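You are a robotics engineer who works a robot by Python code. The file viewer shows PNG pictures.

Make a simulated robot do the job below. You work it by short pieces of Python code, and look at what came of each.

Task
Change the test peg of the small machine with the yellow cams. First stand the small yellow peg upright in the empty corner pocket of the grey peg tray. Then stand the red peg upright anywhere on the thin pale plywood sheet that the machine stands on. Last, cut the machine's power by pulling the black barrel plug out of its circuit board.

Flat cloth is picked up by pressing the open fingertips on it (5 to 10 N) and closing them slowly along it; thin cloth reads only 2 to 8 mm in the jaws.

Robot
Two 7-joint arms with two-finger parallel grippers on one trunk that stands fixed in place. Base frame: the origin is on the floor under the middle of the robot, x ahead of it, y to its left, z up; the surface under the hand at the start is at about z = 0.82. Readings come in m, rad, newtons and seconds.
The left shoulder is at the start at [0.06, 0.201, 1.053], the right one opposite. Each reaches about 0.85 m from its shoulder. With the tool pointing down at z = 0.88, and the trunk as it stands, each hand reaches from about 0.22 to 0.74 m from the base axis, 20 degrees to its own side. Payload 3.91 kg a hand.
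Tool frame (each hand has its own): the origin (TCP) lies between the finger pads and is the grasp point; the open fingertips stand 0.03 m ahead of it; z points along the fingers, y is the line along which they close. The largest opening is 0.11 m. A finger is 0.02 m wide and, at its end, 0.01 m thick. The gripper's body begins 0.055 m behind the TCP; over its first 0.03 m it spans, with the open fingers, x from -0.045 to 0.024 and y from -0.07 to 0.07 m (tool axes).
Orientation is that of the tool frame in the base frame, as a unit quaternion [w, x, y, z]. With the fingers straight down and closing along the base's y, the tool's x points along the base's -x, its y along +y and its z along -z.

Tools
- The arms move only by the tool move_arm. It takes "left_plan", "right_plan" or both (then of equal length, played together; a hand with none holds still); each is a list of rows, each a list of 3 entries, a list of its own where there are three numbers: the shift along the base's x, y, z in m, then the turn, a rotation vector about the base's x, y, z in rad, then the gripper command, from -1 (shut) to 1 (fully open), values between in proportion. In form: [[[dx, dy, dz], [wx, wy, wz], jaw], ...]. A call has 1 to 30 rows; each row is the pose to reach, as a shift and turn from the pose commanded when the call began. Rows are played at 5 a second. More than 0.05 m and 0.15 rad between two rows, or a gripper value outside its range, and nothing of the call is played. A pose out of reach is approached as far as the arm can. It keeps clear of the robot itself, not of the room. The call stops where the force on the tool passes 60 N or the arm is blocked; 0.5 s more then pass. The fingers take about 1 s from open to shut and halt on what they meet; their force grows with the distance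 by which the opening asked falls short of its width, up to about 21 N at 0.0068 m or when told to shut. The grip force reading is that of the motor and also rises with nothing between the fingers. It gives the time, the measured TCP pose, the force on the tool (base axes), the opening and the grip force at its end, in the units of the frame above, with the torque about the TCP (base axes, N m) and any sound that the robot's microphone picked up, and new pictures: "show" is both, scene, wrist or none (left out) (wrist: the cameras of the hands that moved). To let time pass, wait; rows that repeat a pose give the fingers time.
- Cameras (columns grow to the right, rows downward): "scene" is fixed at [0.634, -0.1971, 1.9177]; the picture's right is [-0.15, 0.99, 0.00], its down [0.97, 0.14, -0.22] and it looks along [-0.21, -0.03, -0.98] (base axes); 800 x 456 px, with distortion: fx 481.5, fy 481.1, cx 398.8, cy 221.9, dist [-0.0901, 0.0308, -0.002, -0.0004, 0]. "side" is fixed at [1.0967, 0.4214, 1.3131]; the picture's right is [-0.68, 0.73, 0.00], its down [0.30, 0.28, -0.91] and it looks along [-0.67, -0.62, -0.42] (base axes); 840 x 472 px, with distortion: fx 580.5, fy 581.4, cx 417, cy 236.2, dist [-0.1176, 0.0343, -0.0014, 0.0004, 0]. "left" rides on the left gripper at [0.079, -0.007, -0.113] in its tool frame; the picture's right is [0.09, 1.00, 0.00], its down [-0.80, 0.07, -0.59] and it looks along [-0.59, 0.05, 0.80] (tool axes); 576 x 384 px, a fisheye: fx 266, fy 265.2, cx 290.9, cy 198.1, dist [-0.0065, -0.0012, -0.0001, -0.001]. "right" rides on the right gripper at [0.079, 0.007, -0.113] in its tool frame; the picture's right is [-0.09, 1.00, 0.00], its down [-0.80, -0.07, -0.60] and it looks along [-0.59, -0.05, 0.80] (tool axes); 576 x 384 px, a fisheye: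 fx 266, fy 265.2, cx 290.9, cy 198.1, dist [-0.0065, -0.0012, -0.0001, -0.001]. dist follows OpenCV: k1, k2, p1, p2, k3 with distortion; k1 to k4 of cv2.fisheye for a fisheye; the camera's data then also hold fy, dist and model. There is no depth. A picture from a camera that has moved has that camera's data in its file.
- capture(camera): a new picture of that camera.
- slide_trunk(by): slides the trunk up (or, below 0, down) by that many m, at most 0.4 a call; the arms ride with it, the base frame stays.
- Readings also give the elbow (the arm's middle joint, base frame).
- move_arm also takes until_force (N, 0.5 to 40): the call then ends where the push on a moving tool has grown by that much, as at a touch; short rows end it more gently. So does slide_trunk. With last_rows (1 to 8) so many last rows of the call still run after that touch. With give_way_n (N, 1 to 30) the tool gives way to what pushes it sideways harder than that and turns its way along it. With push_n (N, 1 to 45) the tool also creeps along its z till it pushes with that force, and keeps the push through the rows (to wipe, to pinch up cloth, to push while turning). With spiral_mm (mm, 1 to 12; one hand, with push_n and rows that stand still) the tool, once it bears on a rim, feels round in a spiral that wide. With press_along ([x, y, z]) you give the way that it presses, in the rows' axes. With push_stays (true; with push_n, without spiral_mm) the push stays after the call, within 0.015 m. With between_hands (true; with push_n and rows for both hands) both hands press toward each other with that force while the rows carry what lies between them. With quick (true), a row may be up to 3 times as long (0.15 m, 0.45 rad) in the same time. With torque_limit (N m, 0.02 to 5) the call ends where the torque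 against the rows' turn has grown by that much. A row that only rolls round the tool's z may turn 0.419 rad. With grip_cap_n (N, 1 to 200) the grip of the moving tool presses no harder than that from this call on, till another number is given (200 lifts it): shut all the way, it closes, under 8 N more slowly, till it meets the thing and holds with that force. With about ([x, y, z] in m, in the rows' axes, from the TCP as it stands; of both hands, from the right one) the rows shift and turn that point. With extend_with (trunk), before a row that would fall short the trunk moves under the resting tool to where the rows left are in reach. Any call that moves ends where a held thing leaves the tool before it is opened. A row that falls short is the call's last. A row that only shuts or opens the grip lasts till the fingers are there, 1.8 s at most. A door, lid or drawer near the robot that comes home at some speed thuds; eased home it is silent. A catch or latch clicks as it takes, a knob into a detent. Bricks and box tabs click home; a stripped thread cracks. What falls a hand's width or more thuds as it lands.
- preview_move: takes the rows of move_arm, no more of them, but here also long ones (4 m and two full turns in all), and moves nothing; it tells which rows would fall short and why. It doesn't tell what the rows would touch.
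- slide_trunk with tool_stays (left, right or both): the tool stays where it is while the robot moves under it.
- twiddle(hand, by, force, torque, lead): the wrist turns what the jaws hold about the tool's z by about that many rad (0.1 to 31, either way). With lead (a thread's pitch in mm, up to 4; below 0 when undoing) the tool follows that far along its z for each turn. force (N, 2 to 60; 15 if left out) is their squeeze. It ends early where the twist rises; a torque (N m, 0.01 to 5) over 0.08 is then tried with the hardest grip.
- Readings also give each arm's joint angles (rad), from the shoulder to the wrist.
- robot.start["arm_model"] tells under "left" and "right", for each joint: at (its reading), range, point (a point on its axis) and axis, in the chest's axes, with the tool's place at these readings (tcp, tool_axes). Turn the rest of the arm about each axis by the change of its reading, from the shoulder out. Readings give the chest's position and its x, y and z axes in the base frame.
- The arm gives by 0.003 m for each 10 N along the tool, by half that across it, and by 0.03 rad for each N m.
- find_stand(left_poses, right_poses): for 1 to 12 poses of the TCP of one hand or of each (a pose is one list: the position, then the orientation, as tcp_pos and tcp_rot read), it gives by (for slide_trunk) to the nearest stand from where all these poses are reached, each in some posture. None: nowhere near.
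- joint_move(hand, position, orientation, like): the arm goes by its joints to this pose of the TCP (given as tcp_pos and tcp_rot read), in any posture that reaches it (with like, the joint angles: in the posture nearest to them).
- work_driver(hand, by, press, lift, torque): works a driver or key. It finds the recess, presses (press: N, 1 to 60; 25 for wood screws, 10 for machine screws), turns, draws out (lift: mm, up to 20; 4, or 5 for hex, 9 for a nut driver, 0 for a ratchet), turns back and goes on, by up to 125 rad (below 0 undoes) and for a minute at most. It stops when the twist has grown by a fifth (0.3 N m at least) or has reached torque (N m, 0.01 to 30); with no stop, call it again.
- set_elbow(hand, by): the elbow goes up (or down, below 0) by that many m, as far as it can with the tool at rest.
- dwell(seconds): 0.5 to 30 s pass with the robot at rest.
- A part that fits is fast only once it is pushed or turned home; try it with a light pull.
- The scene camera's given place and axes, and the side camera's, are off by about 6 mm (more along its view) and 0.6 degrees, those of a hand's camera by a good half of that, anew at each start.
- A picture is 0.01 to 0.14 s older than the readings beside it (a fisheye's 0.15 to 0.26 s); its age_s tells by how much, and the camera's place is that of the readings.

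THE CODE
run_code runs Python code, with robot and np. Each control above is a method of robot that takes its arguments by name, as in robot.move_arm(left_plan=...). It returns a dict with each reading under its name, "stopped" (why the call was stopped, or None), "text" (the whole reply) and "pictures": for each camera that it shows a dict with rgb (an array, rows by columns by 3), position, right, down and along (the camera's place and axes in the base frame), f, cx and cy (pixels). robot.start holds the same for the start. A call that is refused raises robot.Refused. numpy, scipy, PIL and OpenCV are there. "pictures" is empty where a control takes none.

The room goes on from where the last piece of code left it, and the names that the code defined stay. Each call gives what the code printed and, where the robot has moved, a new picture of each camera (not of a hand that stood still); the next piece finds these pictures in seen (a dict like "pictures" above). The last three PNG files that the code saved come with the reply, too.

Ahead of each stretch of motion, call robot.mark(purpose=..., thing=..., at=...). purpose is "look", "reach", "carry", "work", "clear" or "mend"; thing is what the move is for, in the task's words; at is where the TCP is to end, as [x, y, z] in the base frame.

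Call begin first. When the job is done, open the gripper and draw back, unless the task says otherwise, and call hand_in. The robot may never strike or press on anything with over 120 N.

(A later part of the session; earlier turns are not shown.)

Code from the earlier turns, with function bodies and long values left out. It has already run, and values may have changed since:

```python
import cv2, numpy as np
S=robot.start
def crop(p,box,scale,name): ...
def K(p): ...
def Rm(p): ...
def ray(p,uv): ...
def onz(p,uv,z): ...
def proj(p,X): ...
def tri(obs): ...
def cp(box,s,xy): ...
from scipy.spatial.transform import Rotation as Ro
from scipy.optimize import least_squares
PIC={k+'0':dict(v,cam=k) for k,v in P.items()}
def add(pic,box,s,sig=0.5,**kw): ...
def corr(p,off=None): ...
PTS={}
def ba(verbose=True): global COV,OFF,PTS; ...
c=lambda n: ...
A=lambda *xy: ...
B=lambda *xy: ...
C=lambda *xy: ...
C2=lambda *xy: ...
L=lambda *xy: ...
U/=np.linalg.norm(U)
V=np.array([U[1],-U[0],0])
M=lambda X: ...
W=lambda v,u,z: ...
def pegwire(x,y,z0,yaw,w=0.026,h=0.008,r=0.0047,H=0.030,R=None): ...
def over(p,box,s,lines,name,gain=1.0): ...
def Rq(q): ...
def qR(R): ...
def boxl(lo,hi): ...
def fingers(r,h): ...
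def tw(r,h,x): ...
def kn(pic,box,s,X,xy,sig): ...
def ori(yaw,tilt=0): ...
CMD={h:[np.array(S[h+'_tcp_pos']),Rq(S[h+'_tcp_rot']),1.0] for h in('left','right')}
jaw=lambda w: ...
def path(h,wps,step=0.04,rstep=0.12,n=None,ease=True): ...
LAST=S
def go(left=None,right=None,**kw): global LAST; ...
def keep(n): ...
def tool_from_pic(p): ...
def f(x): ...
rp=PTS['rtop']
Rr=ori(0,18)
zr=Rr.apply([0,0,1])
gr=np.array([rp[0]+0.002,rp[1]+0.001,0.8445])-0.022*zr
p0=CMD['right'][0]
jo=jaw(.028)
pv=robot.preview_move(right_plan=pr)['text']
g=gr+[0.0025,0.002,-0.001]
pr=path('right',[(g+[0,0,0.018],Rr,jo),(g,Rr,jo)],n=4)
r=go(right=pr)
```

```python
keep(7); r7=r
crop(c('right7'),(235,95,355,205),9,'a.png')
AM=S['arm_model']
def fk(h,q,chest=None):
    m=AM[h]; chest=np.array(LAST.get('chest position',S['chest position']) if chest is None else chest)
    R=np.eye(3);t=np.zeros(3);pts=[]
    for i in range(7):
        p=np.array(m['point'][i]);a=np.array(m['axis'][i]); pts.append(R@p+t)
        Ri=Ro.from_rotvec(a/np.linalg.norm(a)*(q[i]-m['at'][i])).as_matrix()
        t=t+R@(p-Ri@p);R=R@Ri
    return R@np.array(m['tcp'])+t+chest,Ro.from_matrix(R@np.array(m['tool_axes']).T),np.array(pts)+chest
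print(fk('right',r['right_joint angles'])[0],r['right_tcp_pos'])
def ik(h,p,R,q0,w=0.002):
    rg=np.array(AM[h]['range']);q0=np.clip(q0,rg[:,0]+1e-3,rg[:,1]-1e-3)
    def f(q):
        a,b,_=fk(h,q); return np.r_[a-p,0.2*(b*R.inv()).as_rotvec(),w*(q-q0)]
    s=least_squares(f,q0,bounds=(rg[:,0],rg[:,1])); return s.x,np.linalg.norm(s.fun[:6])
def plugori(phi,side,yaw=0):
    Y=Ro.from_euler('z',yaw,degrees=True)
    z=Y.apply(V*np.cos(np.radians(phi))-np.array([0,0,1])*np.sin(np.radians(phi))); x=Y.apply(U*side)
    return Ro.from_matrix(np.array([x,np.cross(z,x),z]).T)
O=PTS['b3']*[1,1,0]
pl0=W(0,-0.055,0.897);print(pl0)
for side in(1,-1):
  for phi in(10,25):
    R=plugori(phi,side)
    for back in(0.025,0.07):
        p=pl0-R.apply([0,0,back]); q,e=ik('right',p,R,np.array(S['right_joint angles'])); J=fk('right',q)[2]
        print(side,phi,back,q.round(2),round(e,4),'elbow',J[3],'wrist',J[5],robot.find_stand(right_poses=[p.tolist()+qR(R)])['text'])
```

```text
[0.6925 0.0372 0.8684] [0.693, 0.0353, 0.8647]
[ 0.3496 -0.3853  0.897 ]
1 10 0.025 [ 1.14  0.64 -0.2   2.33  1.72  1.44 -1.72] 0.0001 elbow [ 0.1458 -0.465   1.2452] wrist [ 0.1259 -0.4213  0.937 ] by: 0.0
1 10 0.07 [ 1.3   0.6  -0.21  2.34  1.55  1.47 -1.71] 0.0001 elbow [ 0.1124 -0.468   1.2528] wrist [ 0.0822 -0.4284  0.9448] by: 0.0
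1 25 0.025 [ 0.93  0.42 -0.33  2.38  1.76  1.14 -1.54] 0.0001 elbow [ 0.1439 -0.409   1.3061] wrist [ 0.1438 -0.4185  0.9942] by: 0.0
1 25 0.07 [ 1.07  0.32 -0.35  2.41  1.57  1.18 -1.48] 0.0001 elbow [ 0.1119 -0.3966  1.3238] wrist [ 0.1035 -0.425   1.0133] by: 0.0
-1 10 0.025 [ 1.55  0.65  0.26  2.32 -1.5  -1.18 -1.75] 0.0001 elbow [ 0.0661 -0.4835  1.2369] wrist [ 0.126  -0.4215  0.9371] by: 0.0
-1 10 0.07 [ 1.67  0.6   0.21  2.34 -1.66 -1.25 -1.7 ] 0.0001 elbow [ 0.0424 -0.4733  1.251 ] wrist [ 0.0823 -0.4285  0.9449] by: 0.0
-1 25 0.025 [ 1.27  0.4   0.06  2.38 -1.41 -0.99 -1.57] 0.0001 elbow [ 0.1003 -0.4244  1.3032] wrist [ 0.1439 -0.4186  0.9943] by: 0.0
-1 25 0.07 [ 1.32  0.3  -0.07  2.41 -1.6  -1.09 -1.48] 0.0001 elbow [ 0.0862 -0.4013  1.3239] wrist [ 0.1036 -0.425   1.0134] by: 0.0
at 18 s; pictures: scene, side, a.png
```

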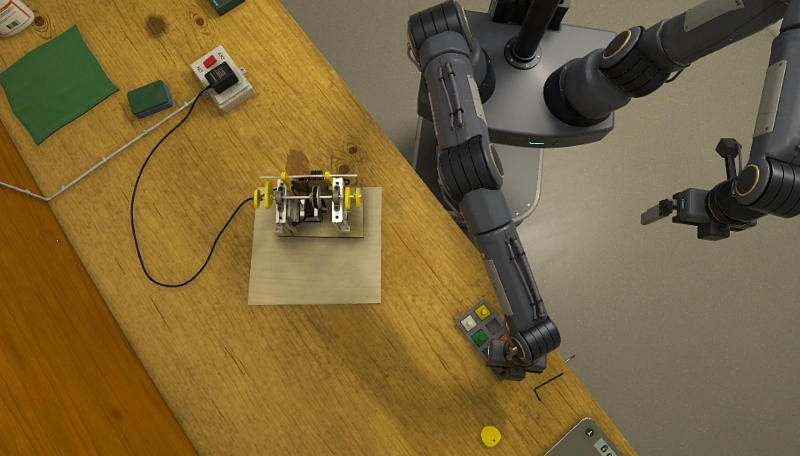

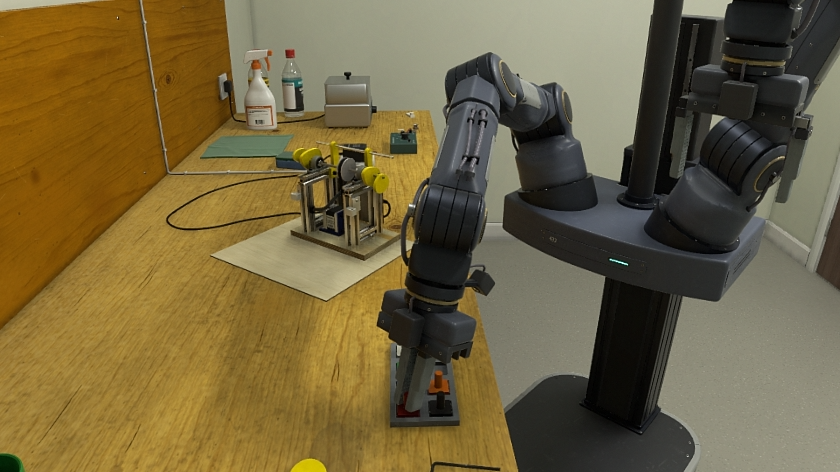

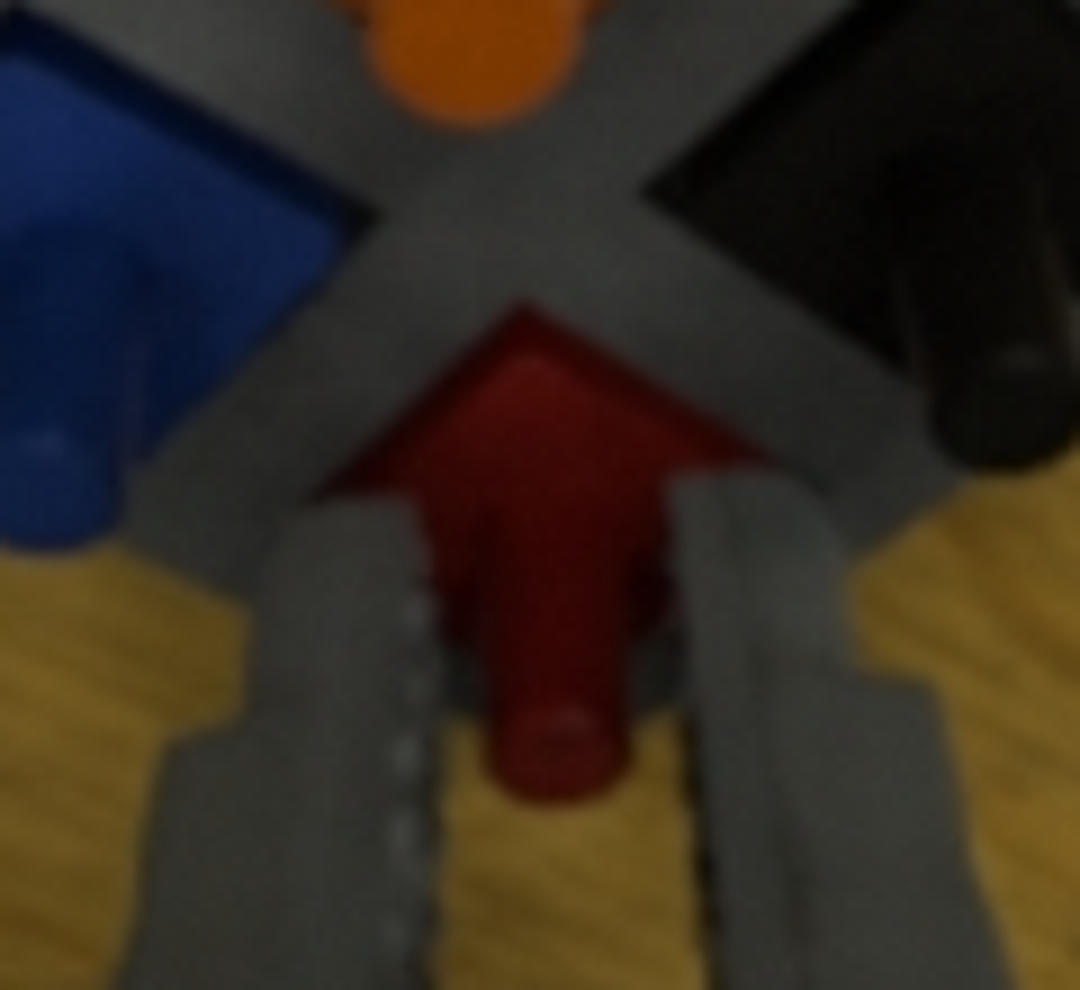

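```python
def boxp(lo,hi,d=0.008):
    ax=[np.linspace(a,b,max(2,int((b-a)/d)+1)) for a,b in zip(lo,hi)]; return np.array(np.meshgrid(*ax)).reshape(3,-1).T
def handp(o): return np.vstack([boxp((-.011,-o/2-.015,-.055),(.011,o/2+.015,0)),boxp((-.01,-o/2-.01,0),(.01,o/2+.01,.03)),boxp((-.025,-.062,-.105),(.025,.062,-.055)),boxp((-.046,-.02,-.1),(0,.02,-.055)),boxp((-.036,-.036,-.25),(.036,.036,-.1)),boxp((.03,-.012,-.15),(.105,.026,-.105))])
MB=[((-0.002,-.182,.82),(.118,.002,.834)),((.01,-.182,.83),(.122,-.022,.96)),((.012,-.205,.945),(.095,.008,1.008)),((-.028,-.15,.85),(.012,-.072,.925))]
def clear(h,rows):
    out=[]
    for rw in rows:
        p=CMD[h][0]+rw[0];R=Ro.from_rotvec(rw[1])*CMD[h][1];X=R.apply(handp(max((rw[2]+1)*.055,.01)))+p
        m=np.c_[(X-O)@V,(X-O)@U,X[:,2]]
        d=min(np.linalg.norm(np.maximum(np.maximum(np.array(lo)-m,m-np.array(hi)),0),axis=1).min() for lo,hi in MB)
        out.append((round(d*1000),round((X[:,2].min()-.821)*1000)))
    return out
Rp=ori(-60,18); sp=W(0.218,-0.008,0.8445); gp=sp-0.022*Rp.apply([0,0,1]); print(sp,gp)
p0=CMD['right'][0]
pr=path('right',[(p0+[0,0,0.02],Rr,-1),(p0+[0,-0.002,0.05],Rr,-1),((0.66,-0.08,0.93),ori(-22,18),-1),(gp+[0.008,0.02,0.04],ori(-57,18),-1),(gp+[0,0,0.008],Rp,-1)],step=0.035)
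print(clear('right',pr),pr[:3]); pv=robot.preview_move(right_plan=pr)['text']; print(len(pr),pv)
if 'every row' in pv and min(a for a,b in clear('right',pr))>15:
    robot.mark(purpose="carry",thing="red peg",at=gp.tolist())
    r=go(right=pr)
```

```text
[ 0.5573 -0.3042  0.8445] [ 0.5539 -0.2983  0.8654]
[(348, 28), (346, 62), (331, 69), (299, 74), (263, 77), (234, 77), (204, 76), (174, 75), (143, 72), (110, 67), (81, 62), (56, 55), (39, 38), (33, 21)] [[[0.0, 0.0, 0.016564814916759717], [7.768918732005602e-34, 0.0, -2.3731798813007626e-32], -1.0], [[0.0, -0.001959708052980687, 0.04988926664945437], [8.128576217073851e-34, 0.0, -2.483044836407952e-32], -1.0], [[-0.004105435748158603, -0.018714062210408985, 0.05757382635923847], [7.435423519281053e-34, -2.8797364510352907e-35, -0.05139087099444176], -1.0]]
14 every row is in reach
time: 20.8
left_tcp_pos: [0.4016, 0.2605, 1.125]
left_tcp_rot: [-0.001, 0.0, 1.0, -0.001]
left_ft_force: [0.7, -0.5, 0.5]
left_ft_torque: [0.03, -0.01, 0.02]
left_opening: 0.1101
left_finger_force: 0.0
left_joint angles: [-0.367, 0.103, -0.278, 1.646, -0.325, 1.438, 0.141]
left_elbow: [0.0909, 0.3074, 1.3701]
right_tcp_pos: [0.5533, -0.2983, 0.8751]
right_tcp_rot: [0.136, 0.492, 0.856, -0.081]
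right_ft_force: [0.1, -0.8, -0.1]
right_ft_torque: [0.01, 0.01, 0.03]
right_opening: 0.0089
right_finger_force: 21.4
right_joint angles: [-0.103, 0.78, -0.257, 1.562, -0.689, 0.716, 1.461]
right_elbow: [0.2958, -0.2593, 1.2891]
right joints allow a turn about the tool's z of: [2.793, -4.712]
trunk travel left (down, up): [-0.497, 0.093]
chest position: [0.0028, 0.0005, 1.0534]
chest axes: [[1.0, 0.0, -0.0019], [0.0, 1.0, -0.0001], [0.0019, 0.0001, 1.0]]
stopped: None
at 21 s; pictures: scene, right, side
```

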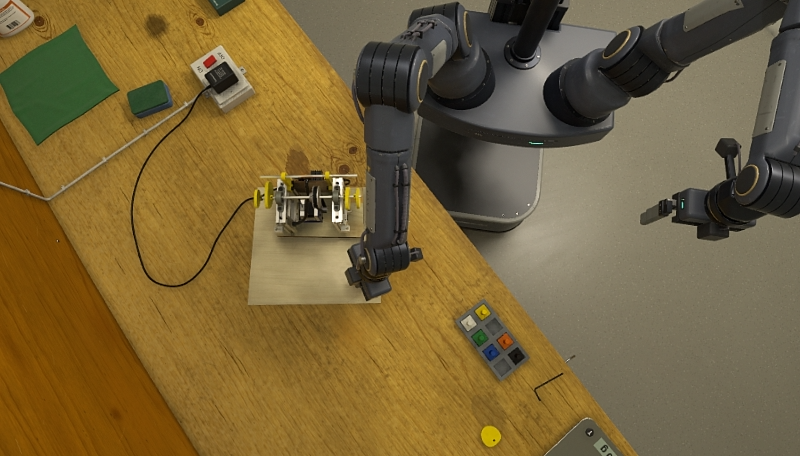

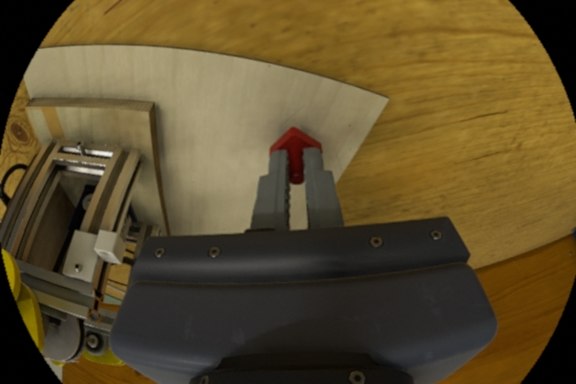

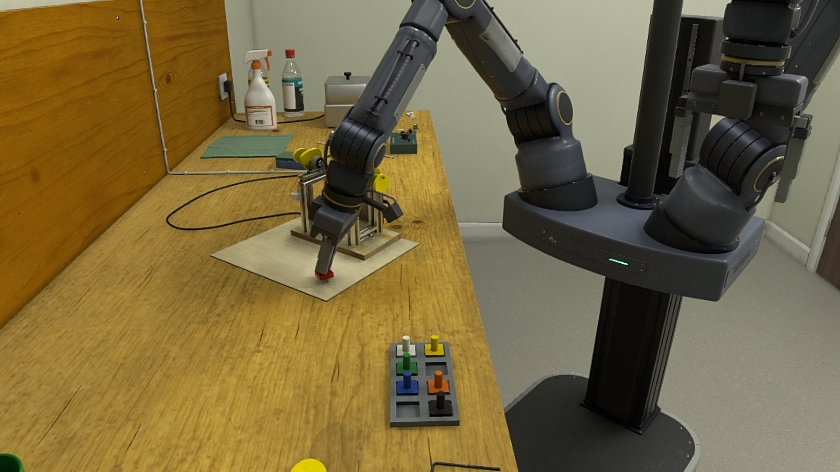

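```python
keep(8)
pc=CMD['right'][0].copy()
r=go(right=[[[0,0,-z],[0,0,0],-1] for z in (0.004,0.007,0.009,0.0105,0.012,0.0135,0.015)],until_force=2.5)
CMD['right']=[np.array([pc[0],pc[1],r['right_tcp_pos'][2]-0.001]),Rp,-1]
```

```text
time: 22.4
left_tcp_pos: [0.4015, 0.2605, 1.125]
left_tcp_rot: [-0.001, 0.0, 1.0, -0.001]
left_ft_force: [-0.4, 0.1, -0.2]
left_ft_torque: [0.0, 0.0, -0.04]
left_opening: 0.1101
left_finger_force: 0.0
left_joint angles: [-0.367, 0.103, -0.278, 1.646, -0.325, 1.438, 0.141]
left_elbow: [0.0909, 0.3074, 1.3701]
right_tcp_pos: [0.5519, -0.2975, 0.865]
right_tcp_rot: [0.136, 0.492, 0.856, -0.081]
right_ft_force: [-0.5, -0.4, -0.1]
right_ft_torque: [0.03, -0.01, -0.01]
right_opening: 0.0089
right_finger_force: 21.1
right_joint angles: [-0.101, 0.798, -0.264, 1.566, -0.693, 0.695, 1.471]
right_elbow: [0.3006, -0.2589, 1.2843]
right joints allow a turn about the tool's z of: [2.793, -4.712]
trunk travel left (down, up): [-0.497, 0.093]
chest position: [0.0028, 0.0005, 1.0534]
chest axes: [[1.0, 0.0, -0.0019], [0.0, 1.0, -0.0001], [0.0019, 0.0001, 1.0]]
stopped in row 6 (right hand): the force on the tool changed by as much as was asked; the commanded pose now lies on the row's line, as far along as the tool got
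stopped: stopped in row 6 (right hand): the force on the tool changed by as much as was asked; the commanded pose now lies on the row's line, as far along as the tool got
at 22 s; pictures: scene, right, side
```

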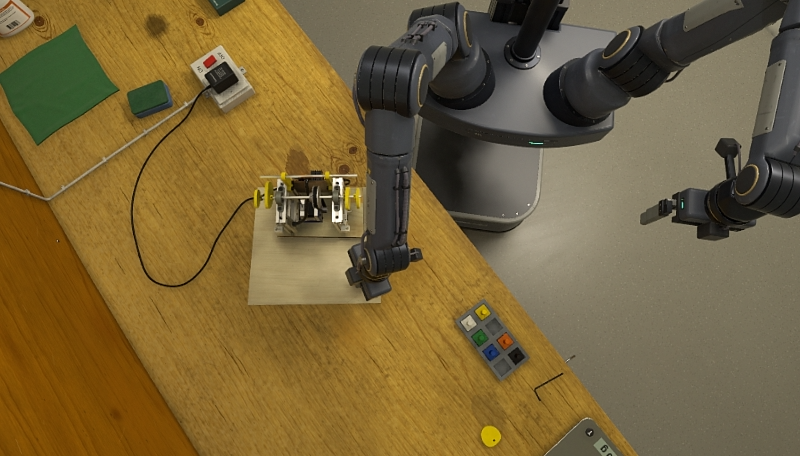

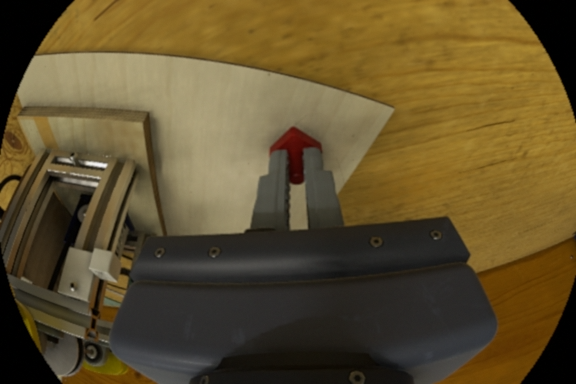

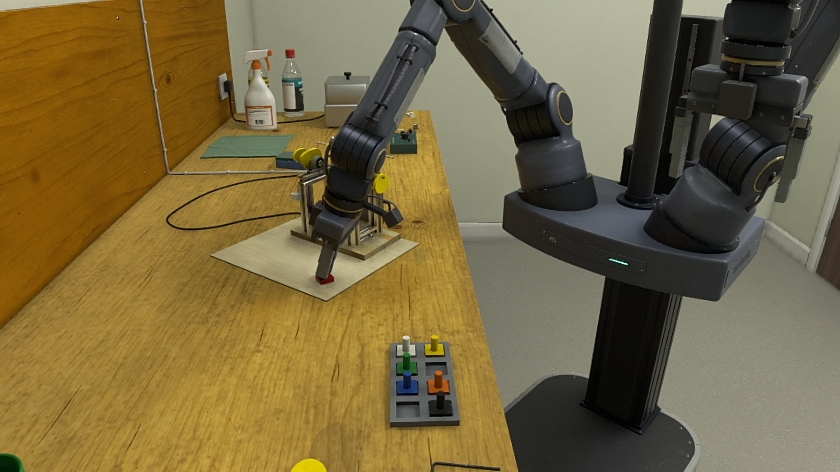

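```python
keep(9)
from scipy.spatial.transform import Slerp
Rg=plugori(15,1); zg=Rg.apply([0,0,1]); pre=pl0-0.085*zg; print(pre)
sl=Slerp([0,1],Ro.concatenate([Rp,Rg]))
p0=CMD['right'][0]; jo=jaw(.03); CMD['right'][2]=jo
pr=path('right',[(p0+[0,0,0.045],Rp,jo),((0.53,-0.31,1.01),sl(0.12),jo),((0.43,-0.355,1.085),sl(0.4),jo),((0.31,-0.39,1.05),sl(0.7),jo),(pre,Rg,jo)],step=0.04)
print(clear('right',pr))
q=np.array(r['right_joint angles'])
for rw in pr:
    q,e=ik('right',p0+rw[0],Ro.from_rotvec(rw[1])*Rp,q);J=fk('right',q)[2];print(q.round(2),round(e,4),J[3].round(2),J[5].round(2))
d=np.diff(np.array([[0]*6]+[a+b for a,b,_ in pr]),axis=0);print(np.linalg.norm(d[:,:3],axis=1).max(),np.linalg.norm(d[:,3:],axis=1).max())
print(robot.preview_move(right_plan=pr)['text'])
print('socket box',onz(c('scene0'),(254,93),0.82),onz(c('scene0'),(225,111),0.82))
```

```text
[ 0.2685 -0.3984  0.919 ]
[(33, 31), (35, 71), (37, 110), (36, 146), (51, 174), (39, 201), (33, 220), (36, 223), (30, 217), (26, 205), (36, 190), (39, 168), (41, 133), (27, 81), (22, 52)]
[-0.1   0.77 -0.25  1.55 -0.67  0.73  1.44] 0.0 [ 0.29 -0.26  1.29] [ 0.52 -0.24  1.08]
[-0.11  0.69 -0.23  1.54 -0.65  0.82  1.4 ] 0.0 [ 0.27 -0.27  1.31] [ 0.52 -0.24  1.12]
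[-0.12  0.58 -0.21  1.57 -0.63  0.85  1.37] 0.0 [ 0.24 -0.28  1.33] [ 0.51 -0.25  1.16]
[-0.11  0.45 -0.2   1.63 -0.61  0.84  1.34] 0.0 [ 0.21 -0.29  1.35] [ 0.48 -0.27  1.19]
[-0.1   0.33 -0.19  1.7  -0.58  0.8   1.31] 0.0 [ 0.17 -0.3   1.36] [ 0.45 -0.28  1.22]
[-0.06  0.16 -0.19  1.8  -0.52  0.74  1.24] 0.0 [ 0.12 -0.31  1.37] [ 0.4  -0.31  1.25]
[-0.03 -0.01 -0.22  1.91 -0.42  0.66  1.13] 0.0 [ 0.06 -0.32  1.37] [ 0.35 -0.33  1.26]
[-0.04 -0.15 -0.32  2.03 -0.3   0.56  0.97] 0.0 [ 0.01 -0.32  1.37] [ 0.3  -0.36  1.25]
[-0.12 -0.31 -0.51  2.16 -0.19  0.48  0.78] 0.0 [-0.04 -0.32  1.35] [ 0.24 -0.38  1.23]
[-0.23 -0.5  -0.72  2.27 -0.16  0.43  0.64] 0.0 [-0.1  -0.34  1.32] [ 0.19 -0.4   1.2 ]
[-0.31 -0.68 -0.9   2.34 -0.18  0.39  0.53] 0.0 [-0.14 -0.35  1.28] [ 0.15 -0.41  1.17]
[-0.39 -0.85 -1.09  2.4  -0.22  0.34  0.43] 0.0 [-0.17 -0.37  1.23] [ 0.12 -0.42  1.13]
[-0.47 -1.06 -1.31  2.43 -0.31  0.3   0.3 ] 0.0 [-0.2  -0.38  1.16] [ 0.09 -0.42  1.07]
[-0.52 -1.3  -1.54  2.41 -0.41  0.31  0.16] 0.0 [-0.22 -0.38  1.08] [ 0.08 -0.43  1.01]
[-0.53 -1.43 -1.64  2.38 -0.46  0.33  0.08] 0.0 [-0.23 -0.38  1.04] [ 0.07 -0.43  0.97]
0.046588890344895516 0.1207996314547152
every row is in reach
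socket box [ 0.1363 -0.6382  0.82  ] [ 0.1931 -0.6998  0.82  ]
at 22 s; pictures: scene, side
```

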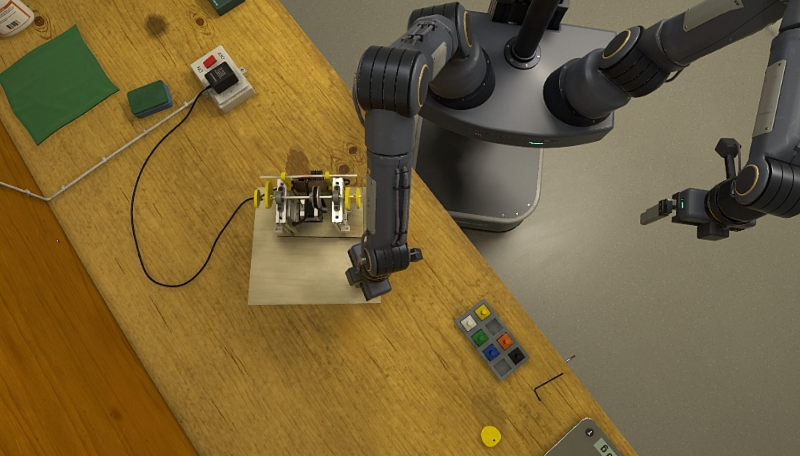

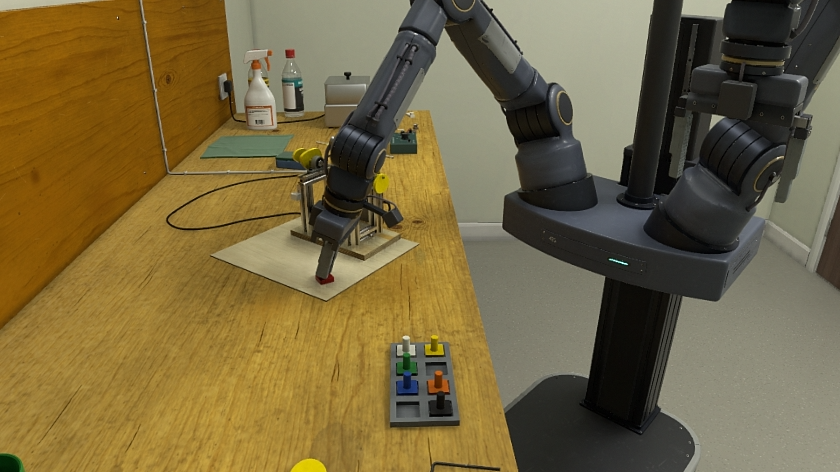

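```python
pr=path('right',[(p0+[0,0,0.045],Rp,jo),((0.535,-0.305,1.02),sl(0.12),jo),((0.43,-0.355,1.105),sl(0.4),jo),((0.305,-0.39,1.06),sl(0.7),jo),(pre,Rg,jo)],step=0.036)
print(clear('right',pr)); pv=robot.preview_move(right_plan=pr)['text']; print(len(pr),pv)
if 'every row' in pv:
    robot.mark(purpose="clear",thing="red peg",at=(p0+[0,0,0.045]).tolist())
    go(right=[[[0,0,0],[0,0,0],jo]])
    robot.mark(purpose="reach",thing="black barrel plug",at=(pl0-0.025*zg).tolist())
    r=go(right=pr)
```

```text
[(33, 29), (34, 63), (43, 98), (40, 133), (51, 162), (62, 187), (54, 213), (50, 233), (57, 244), (55, 242), (46, 233), (39, 220), (46, 204), (46, 186), (44, 159), (38, 123), (27, 77), (22, 52)]
18 every row is in reach
time: 23.2
left_tcp_pos: [0.4015, 0.2604, 1.125]
left_tcp_rot: [-0.001, 0.0, 1.0, -0.001]
left_ft_force: [-0.6, 0.3, 0.8]
left_mean force: [-0.28, 0.06, -0.03]
left_ft_torque: [0.01, 0.01, -0.07]
left_opening: 0.1101
left_finger_force: 0.1
left_joint angles: [-0.367, 0.103, -0.278, 1.646, -0.325, 1.438, 0.141]
left_elbow: [0.0909, 0.3074, 1.3701]
right_tcp_pos: [0.5521, -0.2971, 0.8653]
right_tcp_rot: [0.136, 0.491, 0.856, -0.082]
right_ft_force: [0.4, -0.4, 0.7]
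right_mean force: [-0.14, 0.19, 0.21]
right_ft_torque: [0.04, -0.01, -0.01]
right_opening: 0.03
right_finger_force: 0.0
right_joint angles: [-0.103, 0.799, -0.264, 1.564, -0.693, 0.696, 1.47]
right_elbow: [0.3006, -0.2589, 1.2843]
right joints allow a turn about the tool's z of: [2.793, -4.712]
trunk travel left (down, up): [-0.497, 0.093]
chest position: [0.0028, 0.0005, 1.0534]
chest axes: [[1.0, 0.0, -0.0019], [0.0, 1.0, -0.0001], [0.0019, 0.0001, 1.0]]
stopped: None
time: 27.3
left_tcp_pos: [0.3992, 0.2619, 1.1252]
left_tcp_rot: [-0.001, 0.0, 1.0, 0.0]
left_ft_force: [1.3, 0.3, -0.5]
left_ft_torque: [0.03, -0.03, -0.01]
left_opening: 0.1101
left_finger_force: 0.1
left_joint angles: [-0.367, 0.106, -0.278, 1.642, -0.323, 1.436, 0.14]
left_elbow: [0.0937, 0.3034, 1.3744]
right_tcp_pos: [0.2666, -0.3977, 0.918]
right_tcp_rot: [0.396, 0.513, 0.604, 0.463]
right_ft_force: [0.0, 1.1, -0.2]
right_ft_torque: [0.0, 0.0, 0.01]
right_opening: 0.03
right_finger_force: 0.0
right_joint angles: [-0.532, -1.4, -1.655, 2.381, -0.356, 0.312, -0.023]
right_elbow: [-0.2271, -0.3817, 1.0477]
right joints allow a turn about the tool's z of: [4.538, -3.142]
trunk travel left (down, up): [-0.497, 0.093]
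chest position: [0.0004, -0.0009, 1.0522]
chest axes: [[1.0, 0.0001, -0.0003], [-0.0001, 1.0, 0.0004], [0.0003, -0.0004, 1.0]]
stopped: None
at 27 s; pictures: scene, right, side
```

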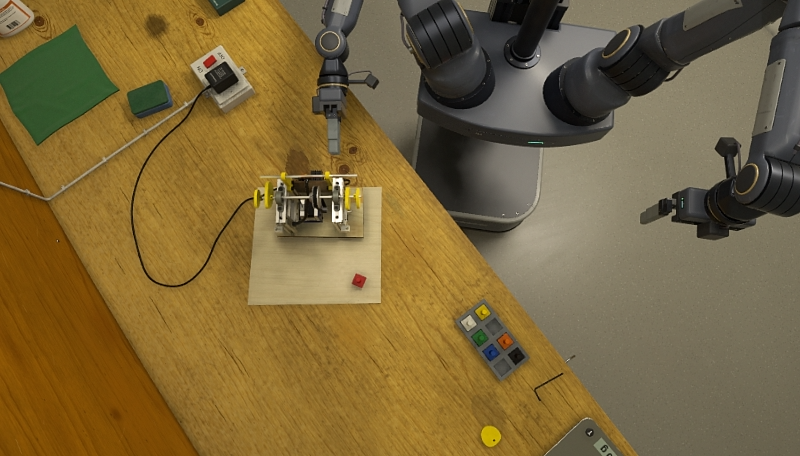

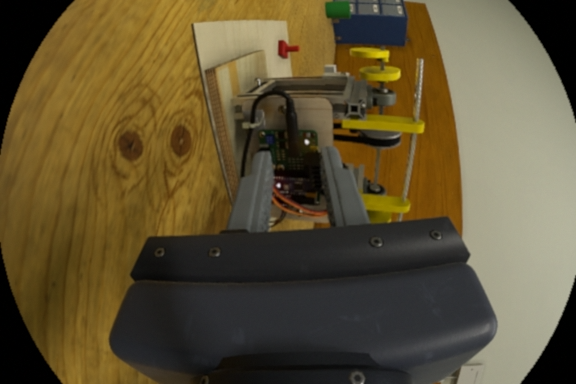

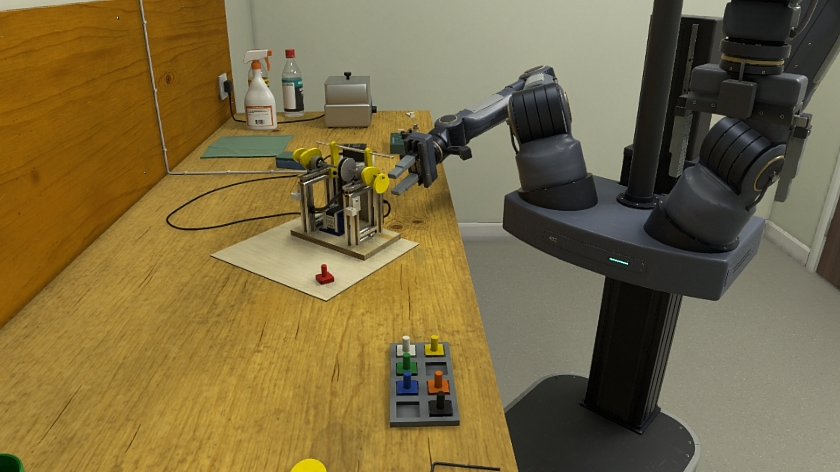

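```python
keep(10); r10=r
def avg(cam,name,n=8):
    ps=[robot.capture(camera=cam)['pictures'][cam] for i in range(n)]
    PIC[name]=dict(ps[-1],cam=cam,rgb=np.mean([p['rgb'] for p in ps],axis=0).round().astype(np.uint8))
avg('right','right10')
over(c('right10'),(220,70,350,200),10,[],'a.png',1.8)
over(c('right0'),(250,75,330,125),16,[],'b.png',2.0)
over(c('right10'),(100,0,440,240),4,[[PTS[n]] for n in ['s2','s3','b2','b3','rod2','knot1','knot2']],'c.png',1.3)
```

```text
at 27 s; pictures: a.png, b.png, c.png
```

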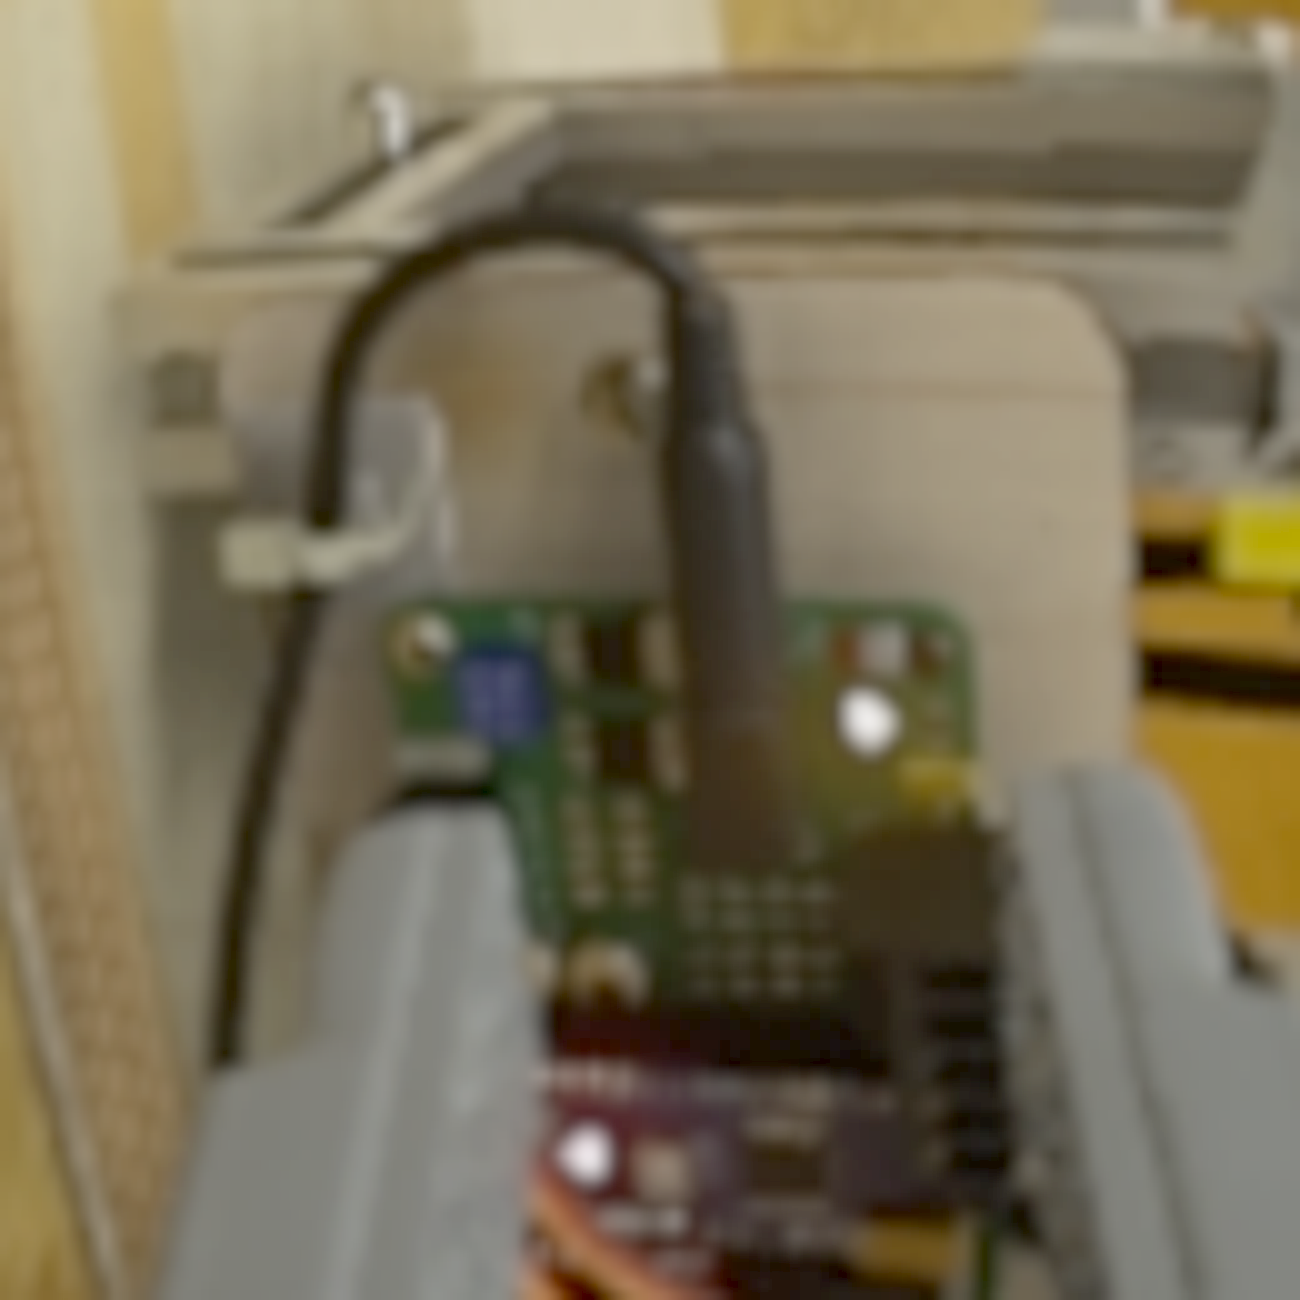

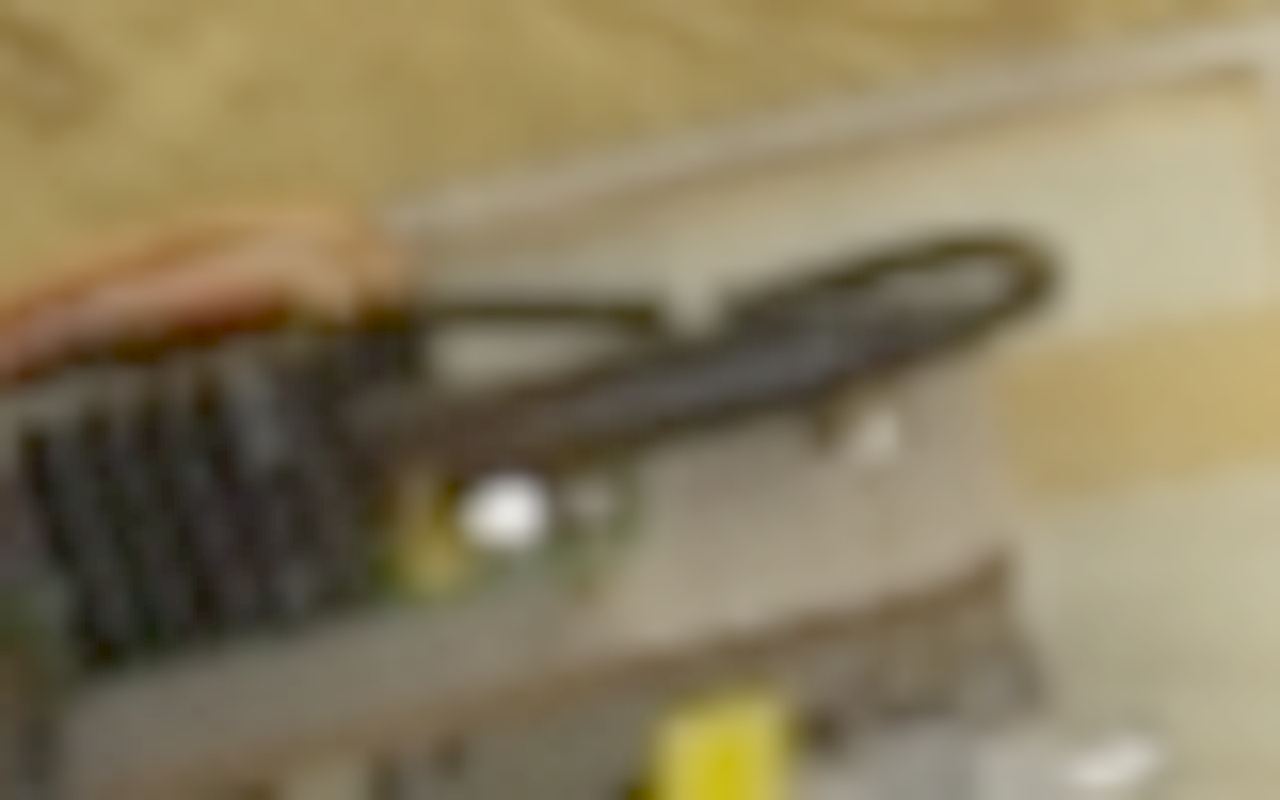

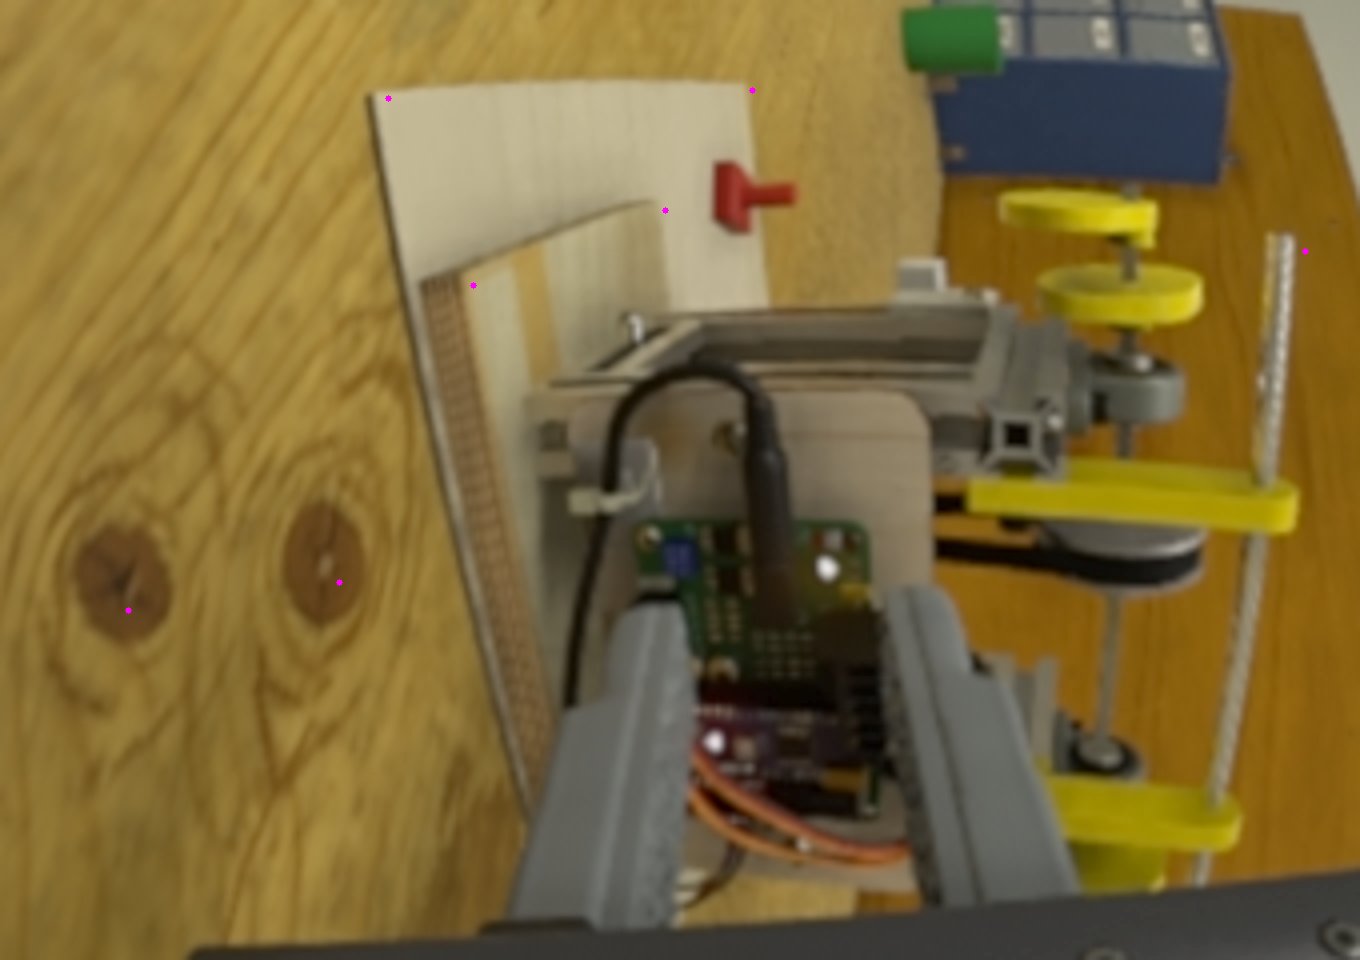

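```python
def reg(name,obs,verbose=True):
    p=c(name)
    def mk(x):
        q=dict(p);q['position']=p['position']+x[:3];R=Ro.from_rotvec(x[3:]).as_matrix()@Rm(p);q['right'],q['down'],q['along']=R.T;return q
    X=np.array([o[0] for o in obs]);uv=np.array([o[1] for o in obs])
    s=least_squares(lambda x:np.r_[(proj(mk(x),X)-uv).ravel()/0.7,x[:3]/0.003,x[3:]/0.007],np.zeros(6),x_scale=0.003)
    if verbose: print('reg',s.x,(s.fun[:-6]*0.7).round(1))
    return mk(s.x)
k4=lambda *xy:cp((100,0),4,xy)
p10=reg('right10',[(PTS['s3'],k4(372,94)),(PTS['s2'],k4(747,82)),(PTS['b2'],k4(657,203)),(PTS['b3'],k4(462,274)),(PTS['rod2'],k4(1282,235)),(PTS['knot1'],k4(324,564)),(PTS['knot2'],k4(123,583))])
D=lambda *xy:(p10,cp((220,70),10,xy)); E=lambda *xy:(c('right0'),cp((250,75),16,xy))
F={}
for n,ob in dict(led=[D(868,720),E(508,513)],tie=[D(262,553),E(690,305)],screw=[D(630,390),E(855,425)],bodyend=[D(712,440),E(815,357)],relief=[D(695,300),E(930,328)],jack=[D(732,725),E(545,415)],loop=[D(540,220),E(1042,275)],pcbcorner=[D(968,605),E(628,545)],panelc=[D(1100,305),E(1005,555)],nut=[D(385,105),E(1140,755)],yel=[D(940,778),E(425,545)]).items():
    X,e=tri(ob);F[n]=X;print(n,X,M(X),np.round(e,4))
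print('tcp',M(np.array(r10['right_tcp_pos'])),M(tw(r10,'right',(0,0,.03))),M(pre))
avg('scene','scene10');avg('side','side10')
over(c('scene10'),(300,125,370,200),14,fingers(r10,'right'),'a.png',1.4)
over(c('side10'),(365,150,435,230),14,fingers(r10,'right'),'b.png',1.4)
over(p10,(220,70,350,200),8,fingers(r10,'right'),'c.png',1.8)
```

```text
reg [-0.0026 -0.0023  0.0056 -0.0009  0.0043 -0.0028] [ 1.4 -0.8 -0.3  0.6 -0.5 -0.3 -0.3 -0.2 -0.3 -0.1  0.9 -0.2 -0.9  1. ]
led [ 0.356  -0.4008  0.906 ] [ 0.0038 -0.0713  0.906 ] [0. 0.]
tie [ 0.354  -0.3859  0.8511] [ 0.0043 -0.0563  0.8511] [0.0002 0.0002]
screw [ 0.3569 -0.3724  0.8858] [ 0.0093 -0.0434  0.8858] [0.0005 0.0005]
bodyend [ 0.3482 -0.3753  0.8955] [ 0.0002 -0.0449  0.8955] [0.0005 0.0005]
relief [ 0.3468 -0.3646  0.8949] [ 0.0005 -0.0341  0.8949] [0.0018 0.0018]
jack [ 0.3506 -0.3989  0.8955] [-0.0011 -0.0686  0.8955] [0.0012 0.0012]
loop [ 0.3457 -0.3561  0.8827] [ 0.0009 -0.0255  0.8827] [0.0003 0.0003]
pcbcorner [ 0.357  -0.3909  0.9147] [ 0.0064 -0.0617  0.9147] [0.0005 0.0005]
panelc [ 0.3563 -0.3638  0.9263] [ 0.01   -0.0348  0.9263] [0.0005 0.0005]
nut [ 0.4035 -0.3476  0.8457] [ 0.0593 -0.0264  0.8457] [0.0002 0.0002]
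yel [ 0.3563 -0.4065  0.9121] [ 0.0033 -0.077   0.9121] [0.0006 0.0006]
tcp [-0.0839 -0.054   0.918 ] [-0.0549 -0.0541  0.9103] [-0.0821 -0.055   0.919 ]
at 27 s; pictures: a.png, b.png, c.png
```

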